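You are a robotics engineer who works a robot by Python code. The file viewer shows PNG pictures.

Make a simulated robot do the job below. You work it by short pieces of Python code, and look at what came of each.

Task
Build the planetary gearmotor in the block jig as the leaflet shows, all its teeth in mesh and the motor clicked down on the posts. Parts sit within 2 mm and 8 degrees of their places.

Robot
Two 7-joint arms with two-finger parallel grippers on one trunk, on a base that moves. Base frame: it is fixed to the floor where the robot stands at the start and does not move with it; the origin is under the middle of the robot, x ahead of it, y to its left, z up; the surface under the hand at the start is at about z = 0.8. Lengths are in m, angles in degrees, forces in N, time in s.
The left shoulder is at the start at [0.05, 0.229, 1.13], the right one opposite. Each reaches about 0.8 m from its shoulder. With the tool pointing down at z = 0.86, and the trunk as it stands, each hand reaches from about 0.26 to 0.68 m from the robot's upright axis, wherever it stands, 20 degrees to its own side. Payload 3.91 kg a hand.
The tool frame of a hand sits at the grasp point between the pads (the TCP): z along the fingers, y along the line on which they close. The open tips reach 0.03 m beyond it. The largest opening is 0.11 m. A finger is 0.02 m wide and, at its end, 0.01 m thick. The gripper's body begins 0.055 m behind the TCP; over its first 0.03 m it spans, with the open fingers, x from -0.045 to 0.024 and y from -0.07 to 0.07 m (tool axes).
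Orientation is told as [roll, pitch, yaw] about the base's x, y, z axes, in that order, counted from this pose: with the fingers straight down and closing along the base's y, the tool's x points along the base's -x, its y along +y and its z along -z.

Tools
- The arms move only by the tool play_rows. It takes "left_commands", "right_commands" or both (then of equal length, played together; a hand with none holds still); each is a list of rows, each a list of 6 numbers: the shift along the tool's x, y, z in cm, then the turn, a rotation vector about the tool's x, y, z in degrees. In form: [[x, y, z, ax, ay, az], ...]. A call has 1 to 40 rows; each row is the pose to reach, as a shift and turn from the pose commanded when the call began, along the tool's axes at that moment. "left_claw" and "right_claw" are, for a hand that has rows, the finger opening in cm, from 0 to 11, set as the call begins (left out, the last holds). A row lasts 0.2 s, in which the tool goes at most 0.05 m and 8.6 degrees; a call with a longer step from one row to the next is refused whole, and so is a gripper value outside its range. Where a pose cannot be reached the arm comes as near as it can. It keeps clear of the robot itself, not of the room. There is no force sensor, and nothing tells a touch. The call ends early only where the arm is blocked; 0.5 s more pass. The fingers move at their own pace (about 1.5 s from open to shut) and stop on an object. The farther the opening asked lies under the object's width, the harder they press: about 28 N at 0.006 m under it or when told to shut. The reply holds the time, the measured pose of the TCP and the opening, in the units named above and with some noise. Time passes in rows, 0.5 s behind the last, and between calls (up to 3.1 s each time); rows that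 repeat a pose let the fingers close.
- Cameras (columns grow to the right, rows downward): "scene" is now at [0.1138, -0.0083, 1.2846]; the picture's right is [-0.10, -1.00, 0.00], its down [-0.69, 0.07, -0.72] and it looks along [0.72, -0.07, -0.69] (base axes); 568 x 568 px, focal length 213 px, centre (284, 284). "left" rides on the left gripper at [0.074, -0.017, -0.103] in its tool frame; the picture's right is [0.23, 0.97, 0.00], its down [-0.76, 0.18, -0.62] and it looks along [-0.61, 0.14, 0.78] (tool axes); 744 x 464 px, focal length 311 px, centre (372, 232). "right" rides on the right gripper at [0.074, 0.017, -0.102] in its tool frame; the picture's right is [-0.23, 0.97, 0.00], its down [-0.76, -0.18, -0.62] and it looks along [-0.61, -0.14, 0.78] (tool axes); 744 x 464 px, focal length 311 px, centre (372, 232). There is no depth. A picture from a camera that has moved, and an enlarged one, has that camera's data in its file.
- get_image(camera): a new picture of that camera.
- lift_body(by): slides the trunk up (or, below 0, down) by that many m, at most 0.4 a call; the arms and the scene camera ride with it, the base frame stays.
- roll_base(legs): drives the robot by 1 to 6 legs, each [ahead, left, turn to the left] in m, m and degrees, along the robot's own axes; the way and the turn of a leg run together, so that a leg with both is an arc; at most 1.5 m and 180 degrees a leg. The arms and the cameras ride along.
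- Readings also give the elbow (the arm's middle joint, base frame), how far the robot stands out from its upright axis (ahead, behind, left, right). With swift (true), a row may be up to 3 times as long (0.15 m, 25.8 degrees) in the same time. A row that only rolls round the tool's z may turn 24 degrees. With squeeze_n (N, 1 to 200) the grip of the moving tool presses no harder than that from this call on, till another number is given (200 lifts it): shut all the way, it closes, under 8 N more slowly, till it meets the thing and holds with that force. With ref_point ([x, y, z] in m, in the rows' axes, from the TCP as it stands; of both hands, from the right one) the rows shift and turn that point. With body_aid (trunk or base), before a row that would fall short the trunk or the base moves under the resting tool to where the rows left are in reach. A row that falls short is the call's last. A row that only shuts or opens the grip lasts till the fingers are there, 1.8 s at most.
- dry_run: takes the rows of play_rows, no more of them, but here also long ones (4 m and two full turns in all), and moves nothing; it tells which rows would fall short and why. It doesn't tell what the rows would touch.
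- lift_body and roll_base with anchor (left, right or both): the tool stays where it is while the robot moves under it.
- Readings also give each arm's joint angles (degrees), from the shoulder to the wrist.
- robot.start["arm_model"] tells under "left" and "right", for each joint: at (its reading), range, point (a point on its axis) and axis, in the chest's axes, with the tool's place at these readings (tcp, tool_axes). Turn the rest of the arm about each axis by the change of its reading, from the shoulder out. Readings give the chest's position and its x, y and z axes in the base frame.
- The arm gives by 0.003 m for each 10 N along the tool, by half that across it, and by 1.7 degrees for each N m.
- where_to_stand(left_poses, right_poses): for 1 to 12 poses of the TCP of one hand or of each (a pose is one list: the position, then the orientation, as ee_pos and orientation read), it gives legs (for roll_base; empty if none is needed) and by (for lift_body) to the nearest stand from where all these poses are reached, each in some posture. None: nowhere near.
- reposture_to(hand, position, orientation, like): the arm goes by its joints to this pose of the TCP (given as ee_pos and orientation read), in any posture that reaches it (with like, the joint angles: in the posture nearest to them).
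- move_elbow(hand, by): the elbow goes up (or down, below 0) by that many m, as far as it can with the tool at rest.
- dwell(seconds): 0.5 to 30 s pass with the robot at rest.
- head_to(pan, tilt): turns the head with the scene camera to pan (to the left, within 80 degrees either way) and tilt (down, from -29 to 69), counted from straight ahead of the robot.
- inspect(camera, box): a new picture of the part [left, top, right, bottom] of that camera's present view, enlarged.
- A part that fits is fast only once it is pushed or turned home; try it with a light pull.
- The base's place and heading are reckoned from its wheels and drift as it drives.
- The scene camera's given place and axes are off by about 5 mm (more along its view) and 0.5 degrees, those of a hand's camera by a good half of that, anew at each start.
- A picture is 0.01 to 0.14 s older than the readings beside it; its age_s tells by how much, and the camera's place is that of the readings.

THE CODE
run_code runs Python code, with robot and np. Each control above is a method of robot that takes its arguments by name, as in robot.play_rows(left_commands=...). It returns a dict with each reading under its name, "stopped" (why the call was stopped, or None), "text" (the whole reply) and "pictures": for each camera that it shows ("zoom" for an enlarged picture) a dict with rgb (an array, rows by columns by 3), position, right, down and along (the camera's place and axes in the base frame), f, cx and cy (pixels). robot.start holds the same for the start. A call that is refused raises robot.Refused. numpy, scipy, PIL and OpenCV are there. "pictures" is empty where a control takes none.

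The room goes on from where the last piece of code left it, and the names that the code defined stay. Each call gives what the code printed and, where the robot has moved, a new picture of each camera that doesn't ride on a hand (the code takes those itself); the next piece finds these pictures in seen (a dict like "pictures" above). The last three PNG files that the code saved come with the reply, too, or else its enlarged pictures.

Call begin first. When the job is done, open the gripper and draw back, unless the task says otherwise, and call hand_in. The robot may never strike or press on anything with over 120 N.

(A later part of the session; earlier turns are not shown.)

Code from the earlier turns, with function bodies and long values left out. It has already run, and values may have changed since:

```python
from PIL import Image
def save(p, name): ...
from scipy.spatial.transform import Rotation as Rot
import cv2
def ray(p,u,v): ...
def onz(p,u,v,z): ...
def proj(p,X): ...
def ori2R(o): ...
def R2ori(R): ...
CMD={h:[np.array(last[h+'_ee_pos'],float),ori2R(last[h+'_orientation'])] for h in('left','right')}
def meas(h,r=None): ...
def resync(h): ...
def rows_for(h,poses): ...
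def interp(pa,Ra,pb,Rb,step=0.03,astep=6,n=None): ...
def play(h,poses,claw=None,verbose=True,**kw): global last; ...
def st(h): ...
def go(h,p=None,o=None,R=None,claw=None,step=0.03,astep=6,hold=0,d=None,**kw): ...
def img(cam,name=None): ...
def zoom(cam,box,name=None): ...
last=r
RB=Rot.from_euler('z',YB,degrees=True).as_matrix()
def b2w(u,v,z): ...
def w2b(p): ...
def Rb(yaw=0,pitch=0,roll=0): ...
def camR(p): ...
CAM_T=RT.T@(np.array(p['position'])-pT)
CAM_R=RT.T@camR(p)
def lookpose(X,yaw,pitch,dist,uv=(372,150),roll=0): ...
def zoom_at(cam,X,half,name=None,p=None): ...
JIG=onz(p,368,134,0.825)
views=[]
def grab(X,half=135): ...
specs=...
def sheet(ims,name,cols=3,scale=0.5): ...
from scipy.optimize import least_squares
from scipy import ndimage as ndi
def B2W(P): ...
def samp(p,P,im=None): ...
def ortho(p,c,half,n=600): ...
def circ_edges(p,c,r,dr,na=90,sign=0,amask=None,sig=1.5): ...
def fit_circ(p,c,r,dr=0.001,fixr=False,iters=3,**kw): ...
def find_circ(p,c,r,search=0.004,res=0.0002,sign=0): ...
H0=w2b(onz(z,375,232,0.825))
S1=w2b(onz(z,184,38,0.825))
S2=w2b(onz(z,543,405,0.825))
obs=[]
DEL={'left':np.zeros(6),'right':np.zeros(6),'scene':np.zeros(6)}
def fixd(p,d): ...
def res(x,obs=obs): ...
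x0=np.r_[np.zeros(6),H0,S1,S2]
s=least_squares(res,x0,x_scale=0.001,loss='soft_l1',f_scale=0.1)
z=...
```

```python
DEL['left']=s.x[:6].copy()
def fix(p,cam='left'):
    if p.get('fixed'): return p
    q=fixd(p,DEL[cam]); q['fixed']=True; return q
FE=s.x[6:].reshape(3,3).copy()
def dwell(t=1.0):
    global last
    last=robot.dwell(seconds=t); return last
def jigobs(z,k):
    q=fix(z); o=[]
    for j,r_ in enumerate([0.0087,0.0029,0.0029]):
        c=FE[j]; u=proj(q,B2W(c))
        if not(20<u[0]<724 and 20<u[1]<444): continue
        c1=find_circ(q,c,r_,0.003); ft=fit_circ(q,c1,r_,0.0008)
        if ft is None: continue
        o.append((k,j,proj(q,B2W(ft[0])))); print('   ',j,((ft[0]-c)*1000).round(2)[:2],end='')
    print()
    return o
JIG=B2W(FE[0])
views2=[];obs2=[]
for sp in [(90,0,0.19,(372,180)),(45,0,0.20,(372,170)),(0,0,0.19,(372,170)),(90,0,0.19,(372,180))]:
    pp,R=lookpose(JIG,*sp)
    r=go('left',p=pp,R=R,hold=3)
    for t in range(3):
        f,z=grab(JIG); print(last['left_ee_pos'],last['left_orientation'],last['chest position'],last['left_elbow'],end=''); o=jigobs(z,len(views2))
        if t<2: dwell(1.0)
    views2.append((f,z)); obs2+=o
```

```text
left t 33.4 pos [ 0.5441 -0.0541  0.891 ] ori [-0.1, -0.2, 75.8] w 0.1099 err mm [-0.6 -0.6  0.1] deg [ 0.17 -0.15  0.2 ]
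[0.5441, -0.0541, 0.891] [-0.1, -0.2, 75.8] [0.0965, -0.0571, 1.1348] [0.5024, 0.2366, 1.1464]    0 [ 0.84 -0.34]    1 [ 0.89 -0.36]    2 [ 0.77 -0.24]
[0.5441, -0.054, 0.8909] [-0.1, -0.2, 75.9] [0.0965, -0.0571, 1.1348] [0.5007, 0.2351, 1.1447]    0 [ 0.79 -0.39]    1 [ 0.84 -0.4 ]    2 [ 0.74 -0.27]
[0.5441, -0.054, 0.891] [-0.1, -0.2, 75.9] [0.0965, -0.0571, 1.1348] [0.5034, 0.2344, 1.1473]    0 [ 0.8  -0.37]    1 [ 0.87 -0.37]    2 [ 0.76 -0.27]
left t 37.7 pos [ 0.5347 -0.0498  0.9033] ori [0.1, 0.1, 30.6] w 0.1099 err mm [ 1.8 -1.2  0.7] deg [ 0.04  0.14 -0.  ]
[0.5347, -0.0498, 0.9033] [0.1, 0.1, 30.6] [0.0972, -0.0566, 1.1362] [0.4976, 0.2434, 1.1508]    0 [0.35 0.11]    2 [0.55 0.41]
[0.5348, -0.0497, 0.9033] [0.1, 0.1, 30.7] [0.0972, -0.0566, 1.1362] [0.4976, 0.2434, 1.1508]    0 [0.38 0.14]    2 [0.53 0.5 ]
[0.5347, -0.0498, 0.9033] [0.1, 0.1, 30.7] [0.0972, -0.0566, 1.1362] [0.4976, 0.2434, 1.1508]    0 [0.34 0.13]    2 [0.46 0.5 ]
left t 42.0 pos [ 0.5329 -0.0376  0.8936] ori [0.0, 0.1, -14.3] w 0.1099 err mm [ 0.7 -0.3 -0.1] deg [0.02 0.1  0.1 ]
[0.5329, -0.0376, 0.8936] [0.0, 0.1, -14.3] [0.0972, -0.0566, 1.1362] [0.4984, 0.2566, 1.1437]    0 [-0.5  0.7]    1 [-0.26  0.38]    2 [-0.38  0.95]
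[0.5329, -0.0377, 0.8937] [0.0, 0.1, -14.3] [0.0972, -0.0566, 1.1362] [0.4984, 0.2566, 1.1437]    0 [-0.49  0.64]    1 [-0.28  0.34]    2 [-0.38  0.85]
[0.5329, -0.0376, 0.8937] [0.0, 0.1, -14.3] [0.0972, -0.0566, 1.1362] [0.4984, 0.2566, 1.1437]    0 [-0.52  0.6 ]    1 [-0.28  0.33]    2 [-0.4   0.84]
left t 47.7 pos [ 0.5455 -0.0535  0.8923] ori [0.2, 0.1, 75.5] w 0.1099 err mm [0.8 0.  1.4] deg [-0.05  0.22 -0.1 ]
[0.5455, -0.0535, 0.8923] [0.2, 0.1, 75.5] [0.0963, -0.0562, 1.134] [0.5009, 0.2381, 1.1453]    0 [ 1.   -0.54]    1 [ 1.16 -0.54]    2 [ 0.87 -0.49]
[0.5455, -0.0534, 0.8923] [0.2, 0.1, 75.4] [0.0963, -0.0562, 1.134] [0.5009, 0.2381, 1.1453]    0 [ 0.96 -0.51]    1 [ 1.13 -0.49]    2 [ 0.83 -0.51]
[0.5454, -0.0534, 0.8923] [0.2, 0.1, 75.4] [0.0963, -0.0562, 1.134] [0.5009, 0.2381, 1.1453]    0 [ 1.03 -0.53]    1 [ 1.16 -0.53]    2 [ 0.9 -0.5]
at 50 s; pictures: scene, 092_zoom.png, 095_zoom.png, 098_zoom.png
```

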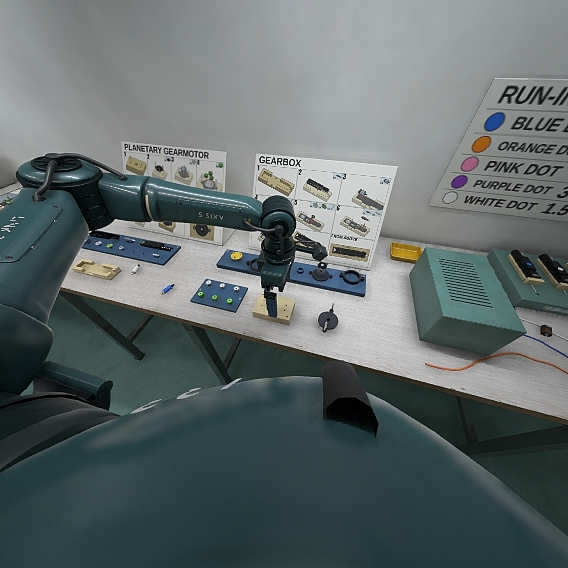

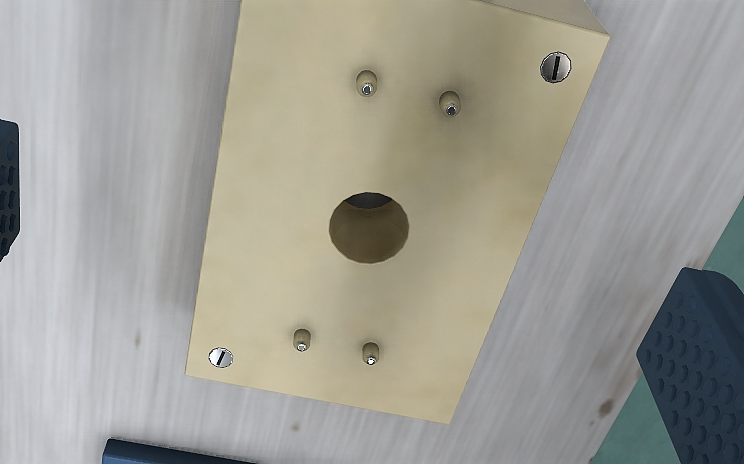

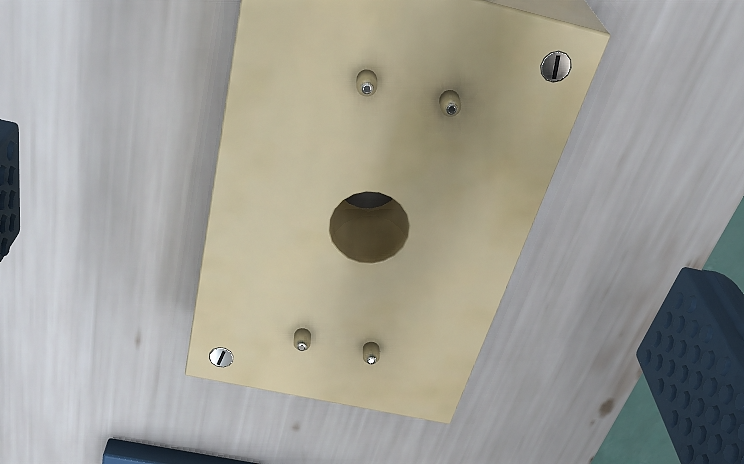

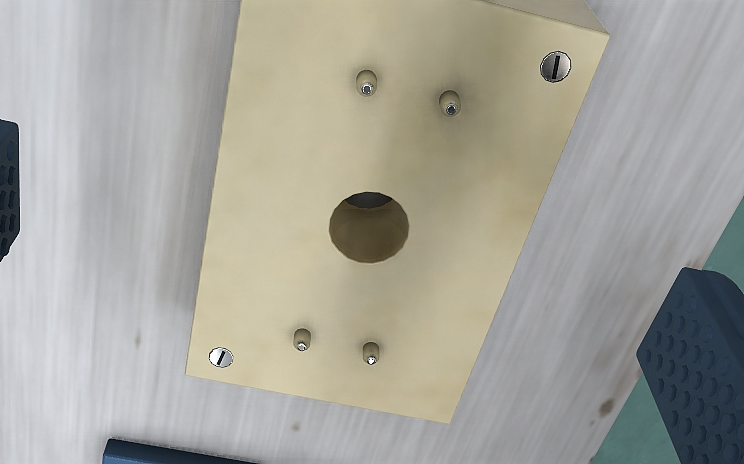

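```python
JIG0=np.array([0.54400378,-0.03753902,0.825])
cm=[]
for sp in [(0,0,0.19,(372,170)),(0,25,0.20,(372,150))]+specs:
    pp,R=lookpose(JIG0,*sp); pp[2]=max(pp[2],0.888); cm.append((pp,R))
for sp in [(90,0,0.19,(372,180)),(45,0,0.20,(372,170)),(0,0,0.19,(372,170)),(90,0,0.19,(372,180))]:
    cm.append(lookpose(JIG,*sp))
allv=views+views2; allo=obs+[(k+len(views),j,uv) for k,j,uv in obs2]
U,_,Vt=np.linalg.svd(CAM_R); CAM_R=U@Vt
def withpose(p,pose,ct,cR):
    q=dict(p); pp,R=pose; q['position']=pp+R@ct; R2=R@cR
    q['right'],q['down'],q['along']=R2[:,0],R2[:,1],R2[:,2]; q['fixed']=True
    return q
def res2(x):
    out=[]
    ct=CAM_T+x[:3]; cR=CAM_R@Rot.from_rotvec(x[3:6]).as_matrix()
    for k,j,uv in allo:
        q=withpose(allv[k][1],cm[k],ct,cR); X=B2W(x[6+3*j:9+3*j])
        dist=(X-q['position'])@q['along']
        out+=list((proj(q,X)-uv)/q['f']*dist*1000)
    return np.array(out)
s2=least_squares(res2,x0,x_scale=0.001,loss='soft_l1',f_scale=0.2)
print((CAM_T+s2.x[:3])*1000,np.degrees(s2.x[3:6]),s2.x[6:].reshape(3,3)*1000)
for o,e in zip(allo,res2(s2.x).reshape(-1,2)): print(o[0],o[1],e.round(2))
```

```text
[ 68.60545802 -16.0225696  -95.86884103] [ 0.90513168  0.03166587 -0.09198128] [[535.19433584  98.73215332 823.73356197]
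 [508.93778866  57.4603832  824.6153089 ]
 [561.46718157 140.07173477 823.50544912]]
0 0 [ 0.22 -0.25]
0 1 [ 0.32 -0.51]
0 2 [ 0.17 -0.36]
1 0 [-1.21 -0.18]
1 1 [-0.96 -0.07]
1 2 [-1.22 -0.23]
2 0 [0.78 0.3 ]
2 1 [0.78 0.37]
2 2 [0.55 0.31]
3 0 [ 0.05 -0.14]
3 1 [0.13 0.06]
3 2 [ 0.02 -0.4 ]
4 0 [-0.02 -0.15]
4 1 [ 0.07 -0.06]
4 2 [-0.13 -0.42]
5 0 [0.12 0.77]
5 2 [0.3  0.86]
6 0 [0.01 0.11]
6 1 [ 0.14 -0.13]
6 2 [-0.05  0.25]
7 0 [ 0.02 -0.08]
7 1 [-0.16  0.04]
7 2 [ 0.14 -0.28]
8 0 [-0.43 -0.03]
8 1 [-0.33  0.09]
8 2 [-0.28 -0.14]
9 0 [-0.16  0.04]
9 1 [0.05 0.08]
9 2 [-0.08 -0.02]
10 0 [ 0.32 -0.15]
10 1 [ 0.35 -0.62]
10 2 [0.34 0.19]
11 0 [-0.61 -0.45]
11 2 [-0.51 -0.31]
12 0 [-0.24  0.97]
12 1 [-0.39  0.75]
12 2 [-0.06  0.76]
13 0 [0.03 0.39]
13 1 [0.41 0.4 ]
13 2 [-0.33  0.29]
at 50 s; pictures: none, as the robot has not moved
```

```python
O=[ortho(fix(allv[k][1]),FE[0],0.06,700) for k in (1,2,8,9)]
sheet(O,'a.png',cols=2,scale=1.0)
```

```text
at 50 s; pictures: a.png
```

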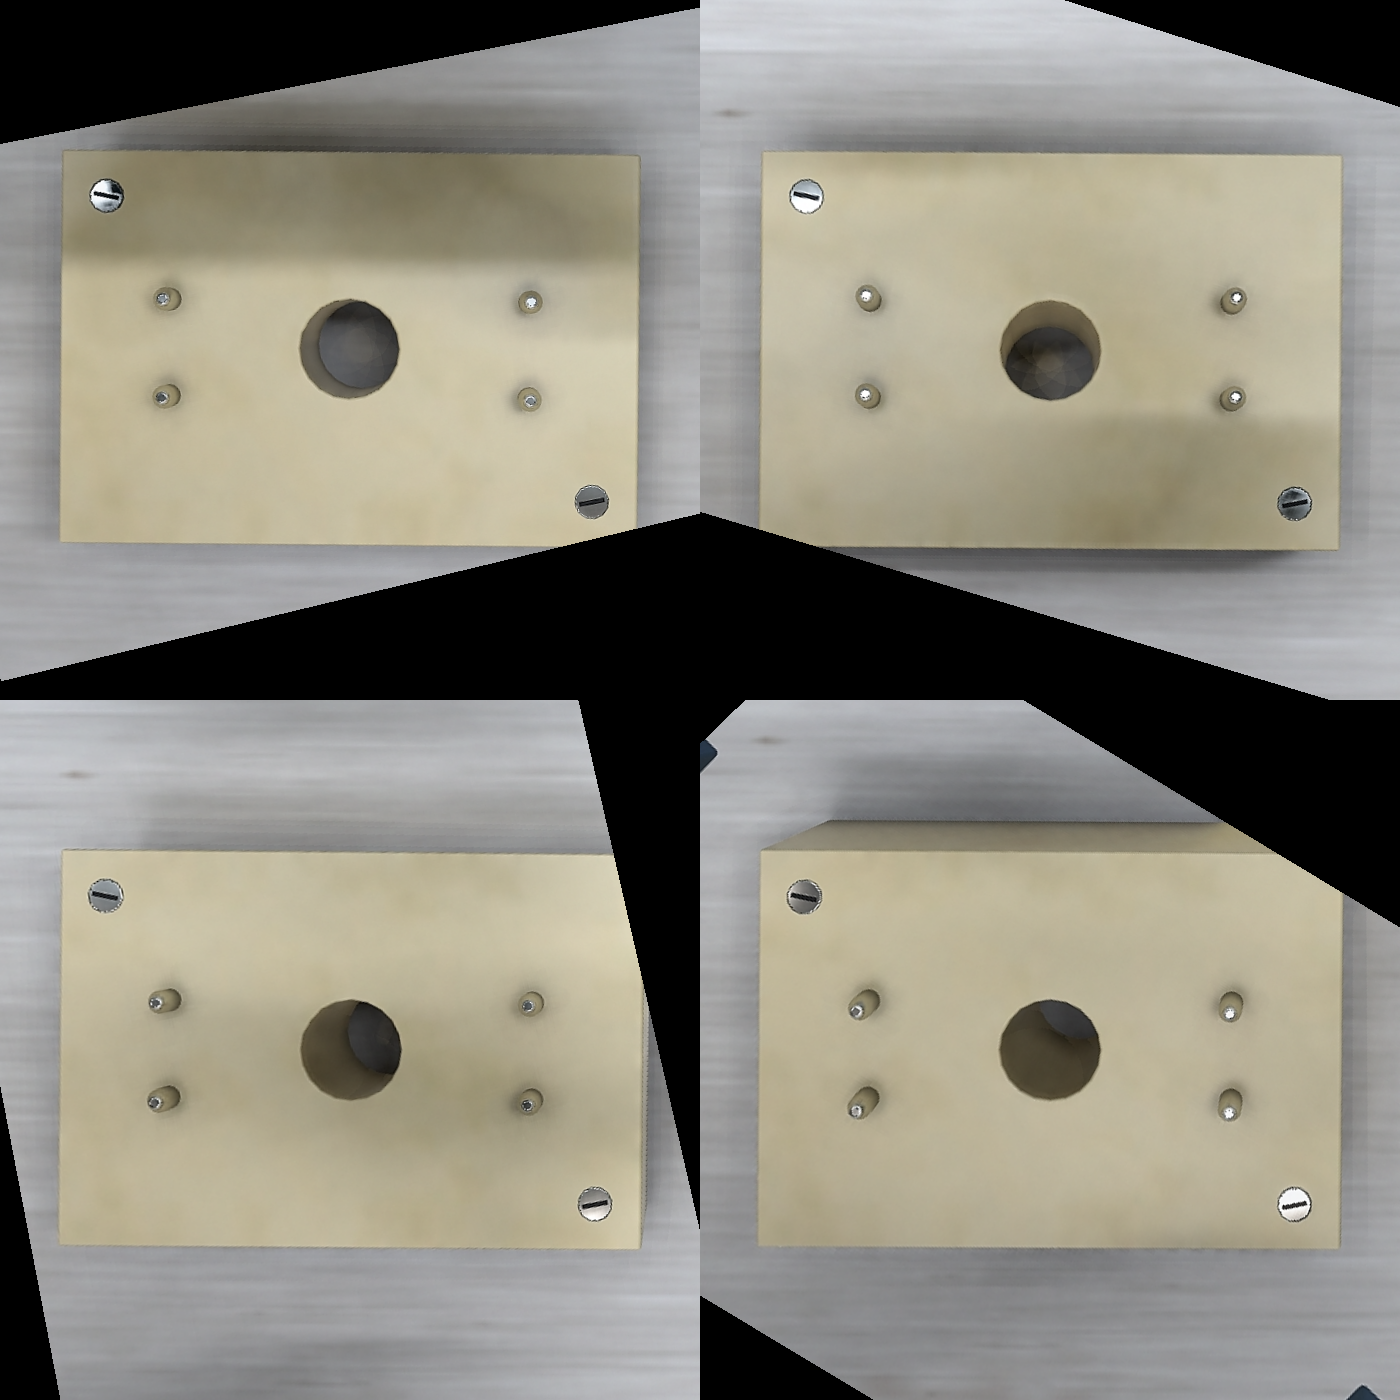

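```python
def edge_meas(p,P,T,sp=6,sig=1.0,sign=None):
    # P,T world points/tangents. returns measured px, normal px, strength
    a=proj(p,P); b=proj(p,P+T*1e-4); t=b-a; t/=np.linalg.norm(t,axis=1)[:,None]; n=np.stack([t[:,1],-t[:,0]],1)
    s_=np.arange(-sp-2,sp+2.01,0.5); im=np.asarray(p['rgb'],np.float32)
    I=0
    for o in (-1.2,0,1.2):
        uv=a[:,None]+n[:,None]*s_[None,:,None]+t[:,None]*o-0.5
        I=I+np.stack([ndi.map_coordinates(im[...,c],[uv[...,1],uv[...,0]],order=1,mode='constant',cval=np.nan) for c in range(3)],-1)/3
    G=ndi.gaussian_filter1d(I,sig*2,axis=1,order=1)*2
    g=np.linalg.norm(G,axis=2) if sign is None else np.asarray(sign).reshape(-1,1)*G.mean(2)*1.7
    ok=np.isfinite(g).all(1); g=np.nan_to_num(g)
    k=g[:,4:-4].argmax(1)+4; i=np.arange(len(P))
    ok&=(k>4)&(k<len(s_)-5)
    den=g[i,k-1]-2*g[i,k]+g[i,k+1]; off=np.where(den<-1e-9,0.5*(g[i,k-1]-g[i,k+1])/np.where(den<-1e-9,den,-1),0).clip(-1,1)
    return a+n*(s_[k]+off*0.5)[:,None], n, np.where(ok,g[i,k],0)
def circle(c,r,n=40,a0=0,a1=360):
    a=np.radians(a0+(a1-a0)*(np.arange(n)+0.5)/n)
    return np.stack([c[0]+r*np.cos(a),c[1]+r*np.sin(a),np.full(n,c[2])],1), np.stack([-np.sin(a),np.cos(a),0*a],1)
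def seg(A,B,n=30):
    A=np.array(A,float);B=np.array(B,float); k=((np.arange(n)+0.5)/n)[:,None]
    return A+(B-A)*k, np.tile((B-A)/np.linalg.norm(B-A),(n,1))
def cat(L): return np.vstack([l[0] for l in L]),np.vstack([l[1] for l in L])
def Rz(d): return Rot.from_euler('z',d,degrees=True).as_matrix()
def jigmodel(g,hole=True):
    x,y,z,yaw,W,L,rh,sx,sy,sr,sz=g
    Ls=[seg((W,-L,0),(W,L,0),40),seg((W,L,0),(-W,L,0),30),seg((-W,L,0),(-W,-L,0),40),seg((-W,-L,0),(W,-L,0),30),circle((sx,sy,sz),sr,20),circle((-sx,-sy,sz),sr,20)]
    if hole: Ls.append(circle((0,0,0),rh,40))
    P,T=cat(Ls); R=RB@Rz(np.degrees(yaw))
    return P@R.T+B2W([x,y,z]),T@R.T
G=np.r_[FE[0],np.radians(-0.45),0.03375,0.0495,0.0086,0.0263,0.0417,0.0029,0.0002]
def pert(p,d):
    # world-frame shift d[:3], rotation d[3:] about the TCP
    q=dict(p); R=camR(p); piv=np.array(p['position'])+R@np.array([0,0,0.128]); dR=Rot.from_rotvec(d[3:6]).as_matrix()
    q['position']=piv+dR@(np.array(p['position'])-piv)+d[:3]; R2=dR@R
    q['right'],q['down'],q['along']=R2[:,0],R2[:,1],R2[:,2]; return q
NV=len(allv); D=np.zeros((NV,6))
for k in range(NV):
    oo=[(j,uv) for kk,j,uv in allo if kk==k]; q=fix(allv[k][1])
    D[k,:2]=least_squares(lambda d:np.r_[tuple(proj(pert(q,np.r_[d,0,0,0,0]),B2W(FE[j]))-uv for j,uv in oo)],[0,0],x_scale=1e-3).x
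dm=DEL['left'].copy()
for it,sp in enumerate([6,4,3]):
    M=[]
    for k in range(NV):
        q=pert(fixd(allv[k][1],dm),D[k]); P,T=jigmodel(G); m,n,g=edge_meas(q,P,T,sp); M.append((m,n,g>6))
    def R_(x):
        out=[]; P,T=jigmodel(x[6:17])
        for k in range(NV):
            d=x[17+6*k:23+6*k]; q=pert(fixd(allv[k][1],x[:6]),d); m,n,ok=M[k]
            e=((proj(q,P)-m)*n).sum(1)[ok]/0.5
            out+=[np.sign(e)*np.sqrt(np.log1p(e**2))*0.6,d[:3]/0.0005,d[3:]/np.radians(0.1)]
        out+=[x[:3]/0.003,x[3:6]/np.radians(0.35)]
        return np.concatenate(out)
    s3=least_squares(R_,np.r_[dm,G,D.ravel()],x_scale=1e-3,max_nfev=25)
    dm=s3.x[:6];G=s3.x[6:17];D=s3.x[17:].reshape(NV,6)
    print((dm[:3]*1000).round(2),np.degrees(dm[3:]).round(3),(G*1000).round(2),s3.cost)
C=np.linalg.inv(s3.jac.T@s3.jac); print('sd',(np.sqrt(np.diag(C))[:17]*1000).round(2))
print(np.c_[D[:,:3]*1000,np.degrees(D[:,3:])].round(2))
```

```text
[ 0.85 -0.69  4.21] [ 0.092  0.067 -0.231] [ 5.3602e+02  1.0013e+02  8.2632e+02 -1.0640e+01  3.3710e+01  4.9580e+01
  8.5700e+00  2.5860e+01  4.1830e+01  2.8100e+00  7.8000e-01] 271.67788735560396
[ 0.85 -0.65  4.18] [ 0.095  0.068 -0.233] [ 5.3602e+02  1.0013e+02  8.2636e+02 -1.0600e+01  3.3710e+01  4.9580e+01
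  8.5700e+00  2.5900e+01  4.1830e+01  2.8200e+00  7.9000e-01] 264.8470037542322
[ 0.85 -0.67  4.21] [ 0.097  0.066 -0.229] [ 5.3602e+02  1.0013e+02  8.2633e+02 -1.0690e+01  3.3710e+01  4.9580e+01
  8.5700e+00  2.5880e+01  4.1830e+01  2.8300e+00  7.8000e-01] 252.03163106696468
sd [0.29 0.62 0.95 0.75 1.69 2.19 0.19 0.19 1.04 2.65 0.1  0.14 0.03 0.08
 0.12 0.02 0.04]
[[ 0.41 -0.02  0.46  0.03 -0.04  0.  ]
 [-0.26 -0.12  0.86  0.05  0.02  0.08]
 [ 0.07  0.13 -0.05  0.    0.05  0.07]
 [-0.16  0.13  0.56 -0.05 -0.02  0.04]
 [-0.35  0.03 -0.69  0.02 -0.02  0.11]
 [ 0.32  0.51  0.55  0.   -0.01  0.07]
 [ 0.7  -1.78 -0.79 -0.07 -0.05 -0.05]
 [ 0.09 -0.04  0.51 -0.    0.01 -0.09]
 [ 0.09  0.29 -0.1  -0.   -0.01  0.03]
 [ 0.1   0.34 -0.62  0.    0.04 -0.02]
 [-0.56  0.49  0.    0.01  0.02 -0.04]
 [-0.12  0.14 -0.45 -0.01  0.03 -0.05]
 [ 0.43 -0.66 -0.46  0.   -0.01 -0.07]
 [-0.75  0.58  0.23  0.04  0.01 -0.07]]
at 50 s; pictures: none, as the robot has not moved
```

```python
DEL['left']=dm.copy(); GJ=G.copy()
CT=CAM_T+CAM_R@dm[:3]; CR=CAM_R@Rot.from_rotvec(dm[3:]).as_matrix()
JY=np.degrees(GJ[3])
go('left',d=[0,0,0.03])
SV={}
def survey(name,Xb,yaw,pitch,dist,uv=(372,150),half=70,zmin=0.905,save_as=None,extra=()):
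    X=B2W(Xb); pp,R=lookpose(X,yaw,pitch,dist,uv); pp[2]=max(pp[2],zmin)
    r=go('left',p=pp,R=R,hold=2,verbose=False)
    f=img('left'); z=zoom_at('left',X,half,save_as,p=f)
    ex=[fix(zoom_at('left',B2W(e[0]),e[1],p=f)) for e in extra]
    SV.setdefault(name,[]).append((fix(f),fix(z),ex)); return SV[name][-1]
survey('base',(0.524,-0.044,0.815),90,0,0.19,half=110,save_as='a.png')
survey('base',(0.524,-0.044,0.815),0,0,0.19,half=110,save_as='b.png')
go('left',d=[0,0,0.03])
f,z,_=survey('tray',(0.68,0.10,0.82),0,0,0.24,uv=(372,190),half=300); save(f,'c.png'); st('left')
```

```text
left t 50.5 pos [ 0.545  -0.0537  0.922 ] ori [0.2, 0.1, 75.4] w 0.1099 err mm [ 0.3 -0.2  1.1] deg [-0.05  0.22 -0.2 ]
left t 57.0 pos [ 0.4943 -0.1732  0.9354] ori [0.1, 0.1, -14.3] w 0.1099 err mm [-0.9  0.8  0.4] deg [0.12 0.07 0.1 ]
left t 58.7 pos [ 0.637  -0.0721  0.9258] ori [0.0, 0.2, -14.3] w 0.1099 err mm [1.3 0.3 1.4] deg [0.05 0.19 0.1 ]
at 59 s; pictures: scene, a.png, b.png, c.png
```

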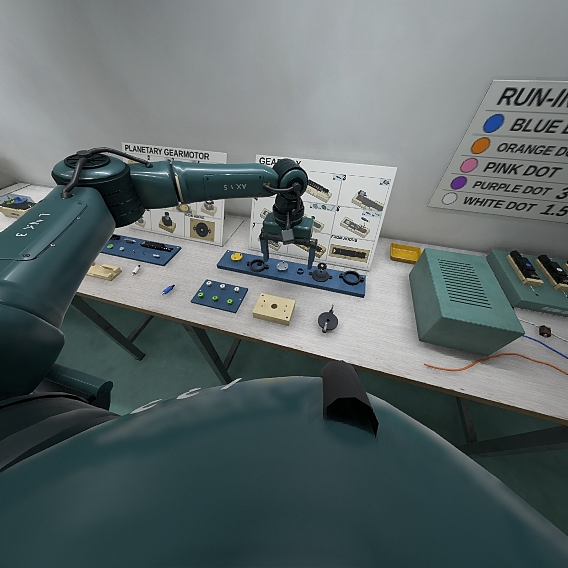

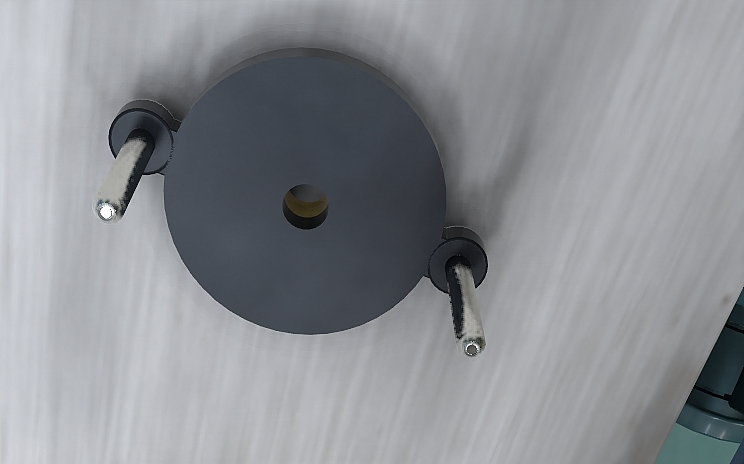

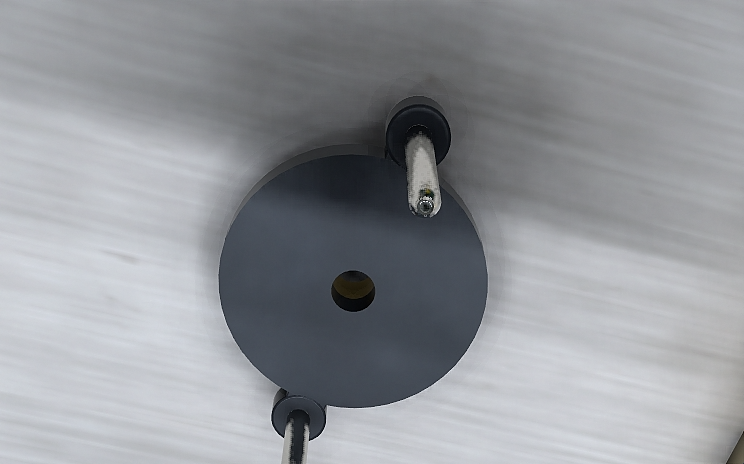

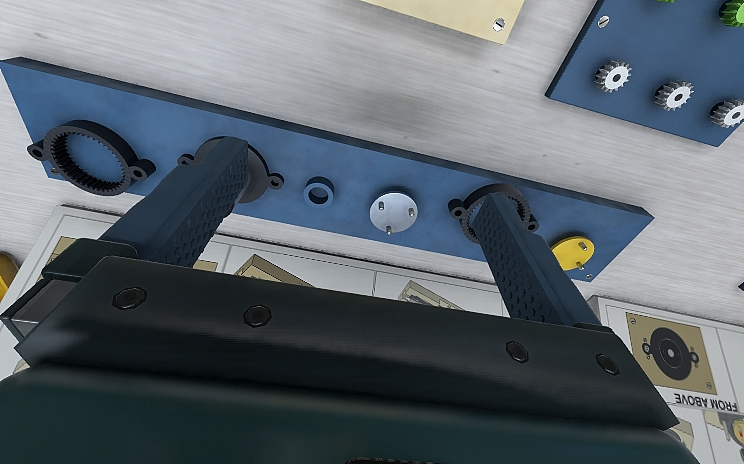

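```python
f=SV['tray'][0][0]
print('leaflet bottom',w2b(onz(f,62,205,0.8)),w2b(onz(f,440,278,0.8)))
sc=img('scene')
for uv in [(255,156),(397,168)]:
    o,d=ray(sc,*uv); print([w2b(onz(sc,*uv,z_)).round(3) for z_ in (0.95,1.0,1.02)])
print([w2b(onz(sc,*uv,0.8)).round(3) for uv in [(250,250),(370,271)]])
PP={}
for n,(u,v) in dict(ring2=(90,157),sp=(319,193),car=(393,212),ring1=(493,212),yel=(572,253),mot=(228,171)).items():
    PP[n]=w2b(onz(f,u,v,0.822)); print(n,PP[n].round(4))
ims=[]
for n,h in (('yel',45),('ring1',75),('car',45),('mot',90),('ring2',75)):
    f_,z,_=survey(n,PP[n],0,5,0.20,uv=(372,140),half=h,zmin=0.915); ims.append(z)
sheet(ims[:4],'a.png',cols=2,scale=1); save(ims[4],'b.png'); st('left')
```

```text
leaflet bottom [ 0.76787449 -0.15097797  0.8       ] [0.77745677 0.19648577 0.8       ]
[array([1.238, 0.398, 0.95 ]), array([1.086, 0.337, 1.   ]), array([1.025, 0.312, 1.02 ])]
[array([ 1.251, -0.22 ,  0.95 ]), array([ 1.097, -0.189,  1.   ]), array([ 1.035, -0.177,  1.02 ])]
[array([0.765, 0.26 , 0.8  ]), array([ 0.764, -0.154,  0.8  ])]
ring2 [ 0.6991 -0.0956  0.822 ]
sp [0.6911 0.0625 0.822 ]
car [0.6948 0.1212 0.822 ]
ring1 [0.6765 0.1976 0.822 ]
yel [0.7002 0.2848 0.822 ]
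mot [ 0.688  -0.0031  0.822 ]
left t 65.9 pos [ 0.6662 -0.2227  0.917 ] ori [-0.1, 5.2, -14.5] w 0.1099 err mm [ 5.7 46.6  2. ] deg [-0.05  0.22 -0.09]
at 66 s; pictures: scene, a.png, b.png
```

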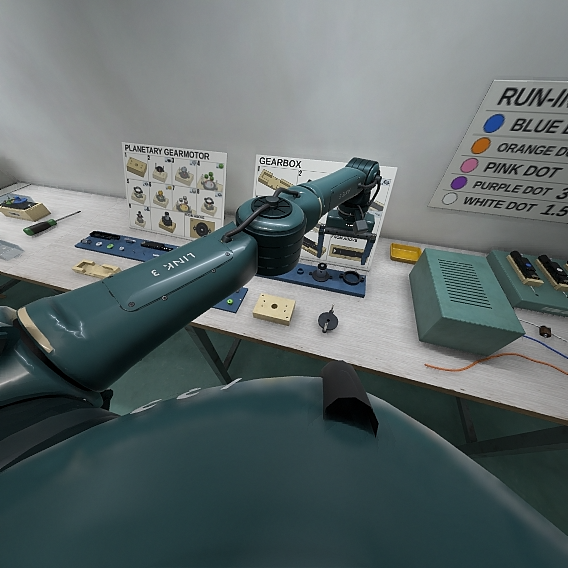

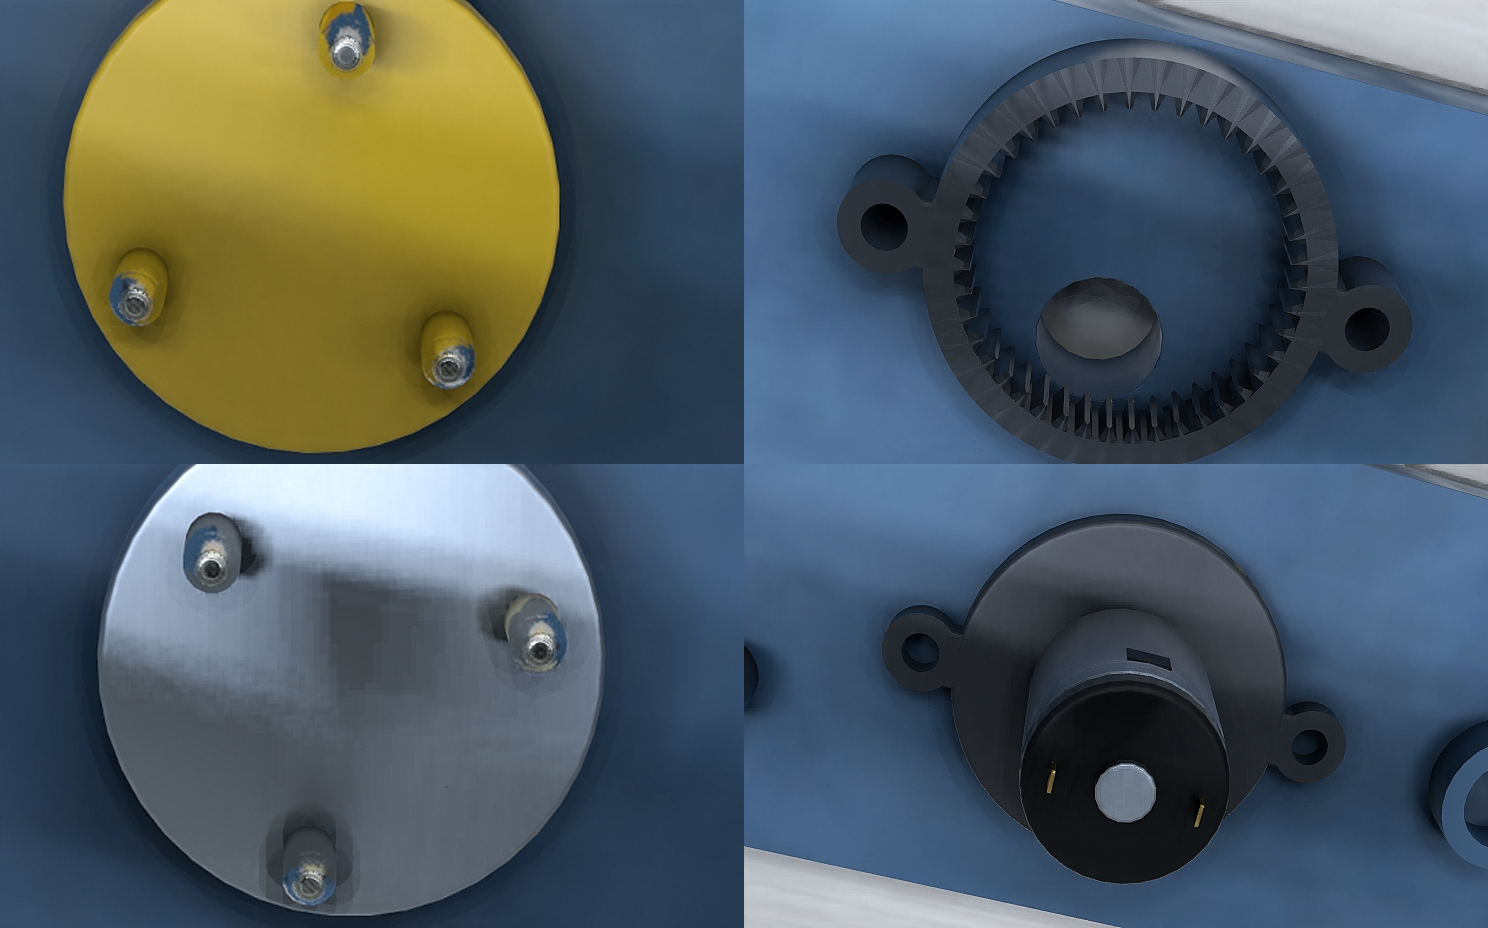

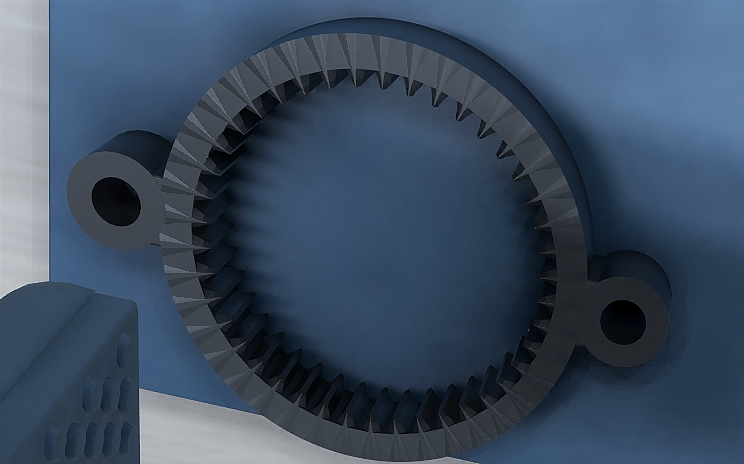

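```python
print(last['text']); print(last.keys())
r=robot.dry_run(left_commands=[[0,0,0,0,0,0],[0,-4.6,0,0,0,0]]); print(r['text'])
```

```text
time: 65.9
left_ee_pos: [0.6662, -0.2227, 0.917]
left_orientation: [-0.1, 5.2, -14.5]
left_gripper_width: 0.1099
left_joint angles: [87.0, -21.7, -95.7, 4.0, -83.3, 91.4, -154.1]
left_elbow: [0.4389, -0.0423, 1.1222]
left hand out of reach, approached as far as the arm can: row 3 (row 3: joint 2, 4 at its end (1 is at the shoulder); short by 0.024 m and 0.0 degrees)
right_ee_pos: [0.2791, -0.4755, 1.0997]
right_orientation: [0.0, 0.1, -14.5]
right_gripper_width: 0.1101
right_joint angles: [99.3, 87.1, -65.4, 127.4, -67.5, 116.0, -134.4]
right_elbow: [0.0403, -0.5986, 1.1517]
left joints allow a turn about the tool's z of: [20.0, -320.0]
trunk travel left (down, up): [-0.357, 0.146]
robot x, y, heading: [0.0989, -0.057, -14.4]
stands out: [0.657, 0.295, 0.295, 0.6]
chest position: [0.0966, -0.0565, 1.1364]
chest axes: [[0.968, -0.2508, -0.0002], [0.2508, 0.968, -0.0006], [0.0003, 0.0005, 1.0]]
head pan, tilt: [15.0, 48.0]
dict_keys(['stopped', 'text', 'time', 'left_ee_pos', 'left_orientation', 'left_gripper_width', 'left_joint angles', 'left_elbow', 'left hand out of reach, approached as far as the arm can', 'right_ee_pos', 'right_orientation', 'right_gripper_width', 'right_joint angles', 'right_elbow', "left joints allow a turn about the tool's z of", 'trunk travel left (down, up)', 'robot x, y, heading', 'stands out', 'chest position', 'chest axes', 'head pan, tilt', 'pictures'])
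left hand would fall short: row 2 (row 2: joint 2 at its end (1 is at the shoulder); short by 0.043 m and 0.0 degrees; no clear posture reaches the last pose from here; it does with the base 0.1 m ahead and 0.0 to the left; it does with the tool turned by [-7.0, -29.0, 0.0] degrees about the base axes; with body_aid the robot looks for a place from which the rows are in reach)
at 66 s; pictures: scene
```

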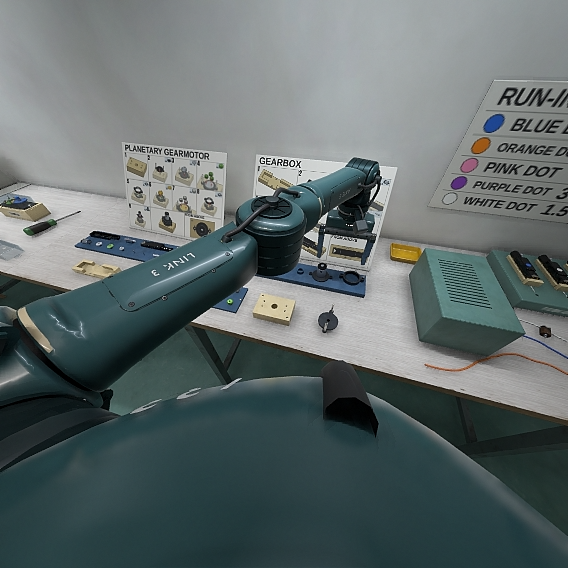

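```python
def play(h,poses,claw=None,verbose=True,**kw):
    global last
    while poses:
        chunk,poses=poses[:40],poses[40:]
        a={h+'_commands':rows_for(h,chunk)}
        if claw is not None: a[h+'_claw']=claw
        a.update(kw)
        r=robot.play_rows(**a); last=r
        CMD[h]=[np.array(chunk[-1][0],float),chunk[-1][1]]
        odd=[k for k in r if k not in robot.start and 'joints allow' not in k]
        if r['stopped'] or odd:
            print('!!!',r['stopped'],[(k,r[k]) for k in odd]); st(h)
            if r['stopped'] or any('reach' in k for k in odd):
                resync(h); raise RuntimeError('move fell short or stopped')
    if verbose: st(h)
    return r
resync('left')
go('left',p=b2w(0.55,0.12,0.97),R=Rb(0))
r=robot.roll_base(legs=[[0.05,-0.05,0]]); last=r; print(r['text'])
resync('left'); resync('right')
robot.head_to(pan=22,tilt=52)
```

```text
left t 68.5 pos [ 0.5616 -0.0205  0.9695] ori [-0.1, -0.2, -14.3] w 0.1099 err mm [-1.   0.  -0.5] deg [-0.15 -0.17  0.1 ]
time: 69.9
left_ee_pos: [0.5972, -0.0812, 0.968]
left_orientation: [-0.1, -0.1, -14.3]
left_gripper_width: 0.1099
left_joint angles: [96.4, 40.7, -94.3, 106.1, -85.5, 88.5, -114.6]
left_elbow: [0.5273, 0.2105, 1.1625]
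right_ee_pos: [0.3151, -0.5372, 1.0984]
right_orientation: [0.0, 0.1, -14.6]
right_gripper_width: 0.1101
right_joint angles: [99.1, 87.3, -65.6, 127.5, -67.7, 115.7, -134.5]
right_elbow: [0.0739, -0.6559, 1.1529]
trunk travel left (down, up): [-0.358, 0.145]
robot x, y, heading: [0.1348, -0.1184, -14.8]
stands out: [0.486, 0.295, 0.477, 0.601]
chest position: [0.1325, -0.1172, 1.1395]
chest axes: [[0.9679, -0.2513, -0.0003], [0.2513, 0.9679, 0.0002], [0.0002, -0.0002, 1.0]]
head pan, tilt: [15.0, 48.0]
at 71 s; pictures: scene
```

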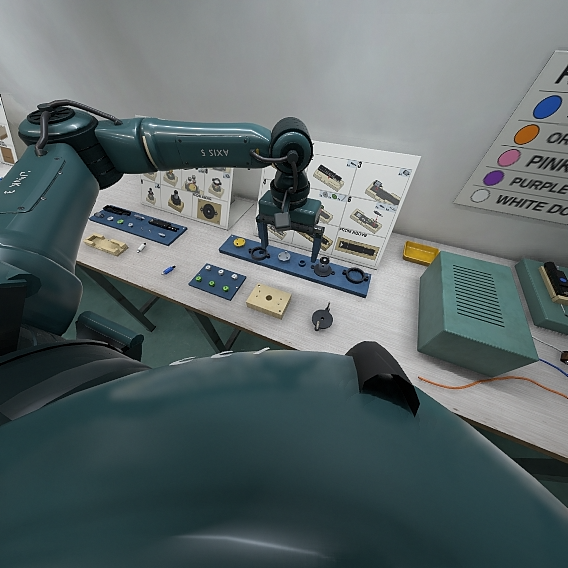

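```python
ERR={'left':[],'right':[]}
def logerr(h):
    p,R=meas(h); ERR[h].append(np.r_[p-CMD[h][0],Rot.from_matrix(R@CMD[h][1].T).as_rotvec()])
def fitpose(p,modelf,d0=None,sps=(8,4,3),sp_p=0.001,sp_r=0.06,gmin=6,ret=False):
    d=np.zeros(6) if d0 is None else np.array(d0,float); P,T=modelf
    for sp in sps:
        m,n,g=edge_meas(pert(p,d),P,T,sp); ok=g>gmin
        def R_(d):
            e=((proj(pert(p,d),P)-m)*n).sum(1)[ok]/0.6
            return np.r_[np.sign(e)*np.sqrt(np.log1p(e**2))*0.7,d[:3]/sp_p,d[3:]/np.radians(sp_r)]
        s=least_squares(R_,d,x_scale=1e-3); d=s.x
    e=((proj(pert(p,d),P)-m)*n).sum(1)[ok]
    return d,(int((np.abs(e)<1).sum()),len(P))
def overlay(p,Ps,name=None,cols=((255,0,0),(0,255,0),(0,255,255),(255,0,255),(255,255,0)),S=2):
    im=cv2.resize(np.asarray(p['rgb']).astype('uint8'),None,fx=S,fy=S,interpolation=cv2.INTER_CUBIC)
    for i,P in enumerate(Ps):
        for u,v in proj(p,P)*S-0.5:
            if np.isfinite(u) and abs(u)<1e4 and abs(v)<1e4: cv2.circle(im,(int(round(u*8)),int(round(v*8))),8,cols[i%len(cols)],-1,cv2.LINE_AA,3)
    if name: Image.fromarray(im).save(name)
    return im
ds=[]
for sp in [(0,0,0.20,(372,160)),(0,20,0.20,(372,150)),(45,0,0.2,(372,150)),(90,0,0.21,(372,160)),(20,5,0.21,(372,160))]:
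    pp,R=lookpose(B2W(GJ[:3]),*sp); go('left',p=pp,R=R,hold=2,verbose=False); logerr('left')
    z=fix(grab(B2W(GJ[:3]))[1]); c=find_circ(z,GJ[:3],0.0086,0.008)
    d,q=fitpose(z,jigmodel(GJ),np.r_[B2W(GJ[:3]-c),0,0,0],sp_p=0.005,sp_r=0.3); ds.append(d); print((d[:3]*1000).round(2),np.degrees(d[3:]).round(2),q)
ims=[]
survey('green',(0.519,0.27,0.815),0,30,0.17,uv=(372,190),half=120,zmin=0.88,save_as='a.png'); logerr('left')
survey('white',(0.565,0.27,0.815),0,30,0.17,uv=(372,190),half=120,zmin=0.88,save_as='b.png'); logerr('left')
print(np.mean(ERR['left'],0)*[1000,1000,1000,57.3,57.3,57.3],np.std(ERR['left'],0)*[1000,1000,1000,57.3,57.3,57.3])
```

```text
[-0.27  0.14  0.39] [0.02 0.1  0.09] (183, 220)
[ 0.71 -1.22  0.36] [ 0.04 -0.25  0.02] (194, 220)
[ 0.95 -2.17 -1.07] [ 0.03 -0.    0.12] (138, 220)
[ 0.94 -1.24 -0.11] [-0.  -0.  -0.1] (191, 220)
[1.19 0.06 1.05] [0.04 0.06 0.02] (182, 220)
[ 1.23050365  0.94210364  0.8665353  -0.01006742 -0.01318735 -0.04637574] [0.8133826  0.55363524 1.18310091 0.08698292 0.10782242 0.19340756]
at 84 s; pictures: scene, a.png, b.png
```

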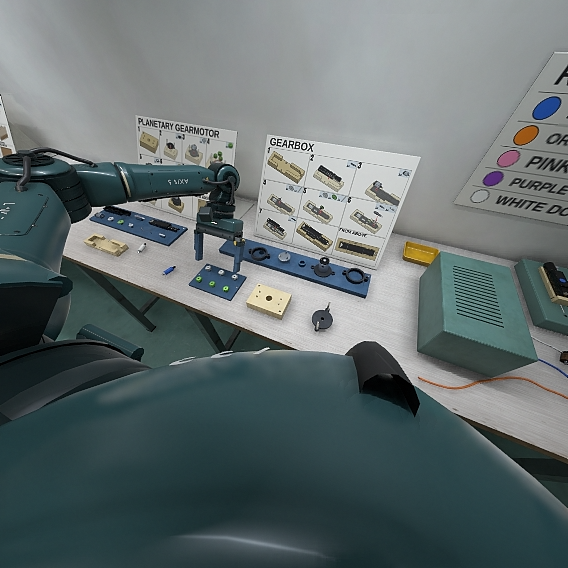

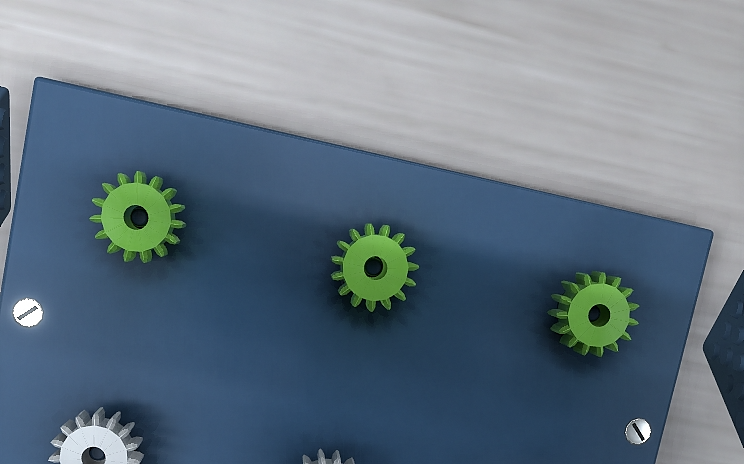

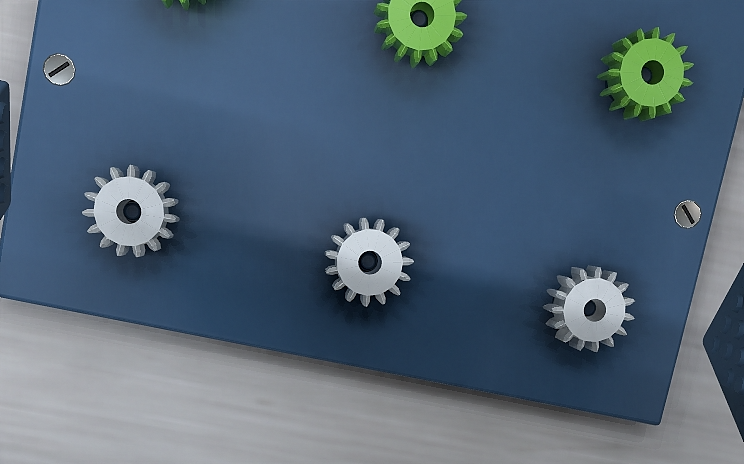

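```python
GJ[:3]-=w2b(np.mean(ds,0)[:3]); print(GJ[:3])
CMD['left'][0]=CMD['left'][0]+np.mean(ERR['left'],0)[:3]; ERR['left']=[]
def polar_fft(p,c,r0,r1,ks,n=720):
    a=np.arange(n)*2*np.pi/n; rs=np.linspace(r0,r1,8)
    P=np.zeros((n,8,3)); P[...,0]=c[0]+np.cos(a)[:,None]*rs; P[...,1]=c[1]+np.sin(a)[:,None]*rs; P[...,2]=c[2]
    I=np.nanmean(samp(p,P).mean(2),1); I=np.nan_to_num(I-np.nanmean(I))
    return {k:np.sum(I*np.exp(1j*k*a))/n for k in ks}
for nm,pts in (('green',[(138,217),(375,267),(599,315)]),('white',[(129,211),(370,263),(595,310)])):
    z=SV[nm][0][1]
    for uv in pts:
        c=w2b(onz(z,*uv,0.820)); ft=fit_circ(z,c,0.0021,0.0006)
        F=polar_fft(z,ft[0],0.0066,0.0076,range(10,20)); k=max(F,key=lambda k:abs(F[k]))
        print(nm,(ft[0]*1000).round(1),round(ft[1]*1000,2),k,round(np.degrees(np.angle(F[k]))/k,1))
f=img('left')
z1=fix(zoom_at('left',onz(SV['white'][0][1],370,263,0.82),45,'a.png',p=f))
z2=fix(zoom_at('left',onz(SV['white'][0][1],422,15,0.82),45,'b.png',p=f))
O=[ortho(SV['ring1'][0][1],np.r_[PP['ring1'][:2],0.822],0.04,740),ortho(SV['ring2'][0][1],np.r_[PP['ring2'][:2],0.822],0.04,740)]
sheet(O,'c.png',cols=2,scale=1)
```

```text
[0.5351138  0.10081922 0.82620693]
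green [525.1 226.6 820. ] 2.22 15 -4.4
green [525.4 271.2 820. ] 1.87 15 6.3
green [526.1 316.6 820. ] 2.23 15 -6.3
white [570.1 225.  820. ] 2.23 15 -4.6
white [570.7 270.2 820. ] 2.22 15 6.4
white [571.3 315.4 820. ] 2.24 15 -6.2
at 84 s; pictures: a.png, b.png, c.png
```

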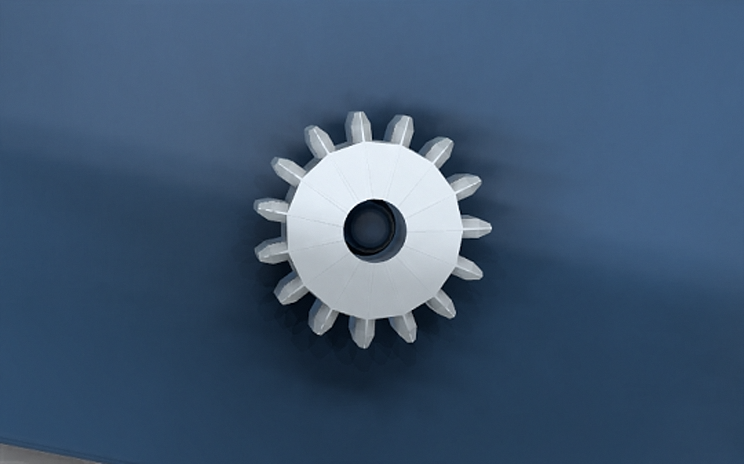

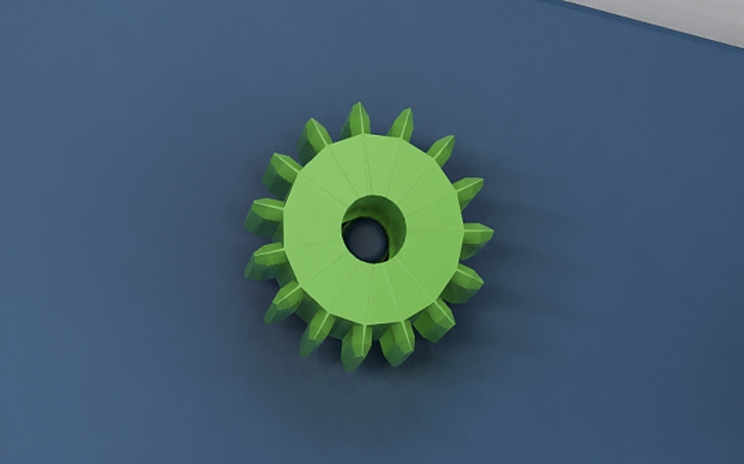

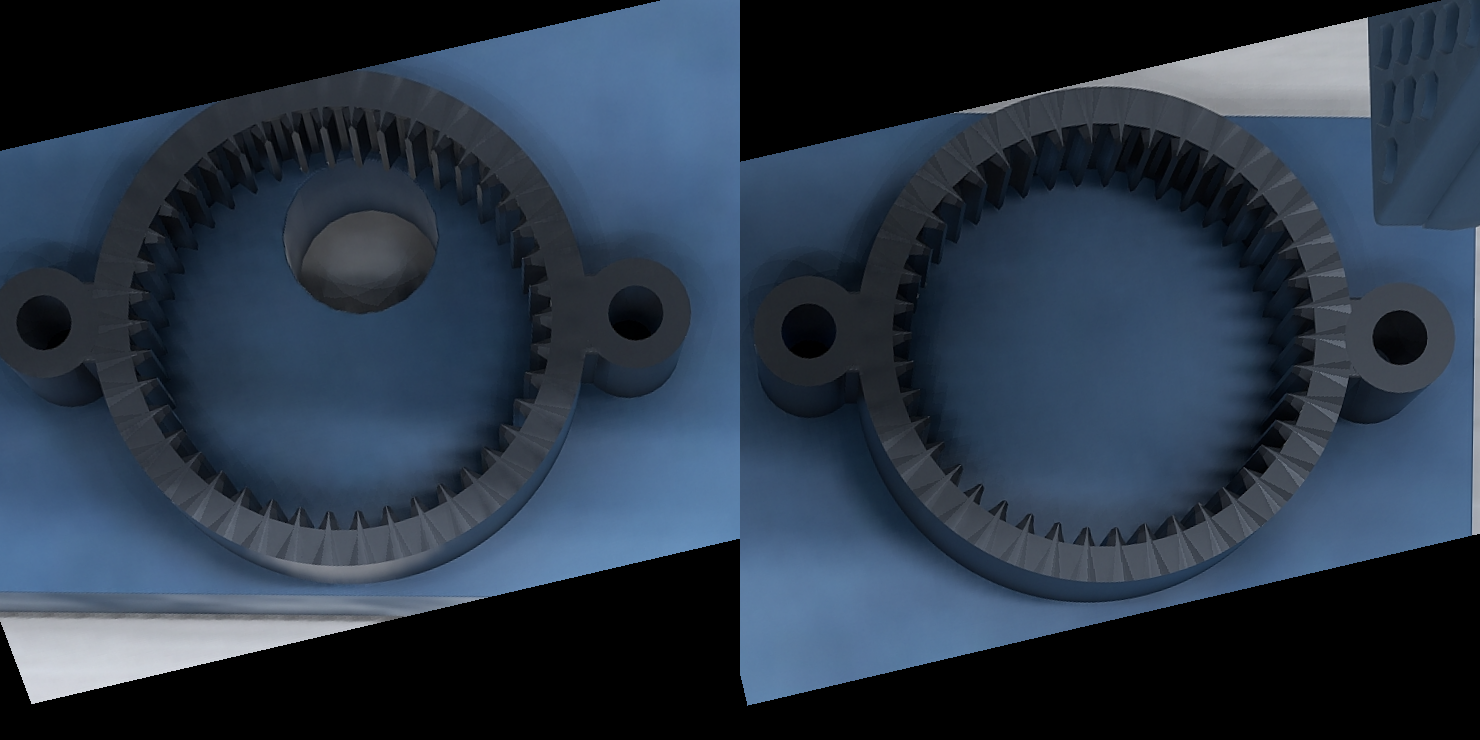

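```python
go('left',p=b2w(0.56,0.2,0.93),R=Rb(0),verbose=False)
SV['base']=[]
BC=np.array([0.527,-0.045,0.822])
for yaw,pitch,dist,uv in [(0,10,0.21,(372,150)),(50,0,0.21,(372,190)),(90,-12,0.24,(372,215))]:
    survey('base',BC,yaw,pitch,dist,uv=uv,half=100,zmin=0.90); logerr('left'); st('left')
sheet([v[1] for v in SV['base']],'a.png',cols=2,scale=1)
```

```text
left t 87.7 pos [ 0.5067 -0.1809  0.9119] ori [0.3, 10.1, -14.5] w 0.1099 err mm [ 1.5 -1.4 -0.8] deg [ 0.31  0.02 -0.15]
left t 90.1 pos [ 0.4789 -0.1998  0.8998] ori [0.0, 0.1, 35.7] w 0.1099 err mm [ 0.2 -0.  -0.8] deg [-0.06  0.08  0.1 ]
left t 92.1 pos [ 0.4961 -0.2563  0.9   ] ori [0.0, -12.2, 75.5] w 0.1099 err mm [ 1.6 -0.2 -1.1] deg [ 0.19 -0.05 -0.1 ]
at 92 s; pictures: scene, a.png
```

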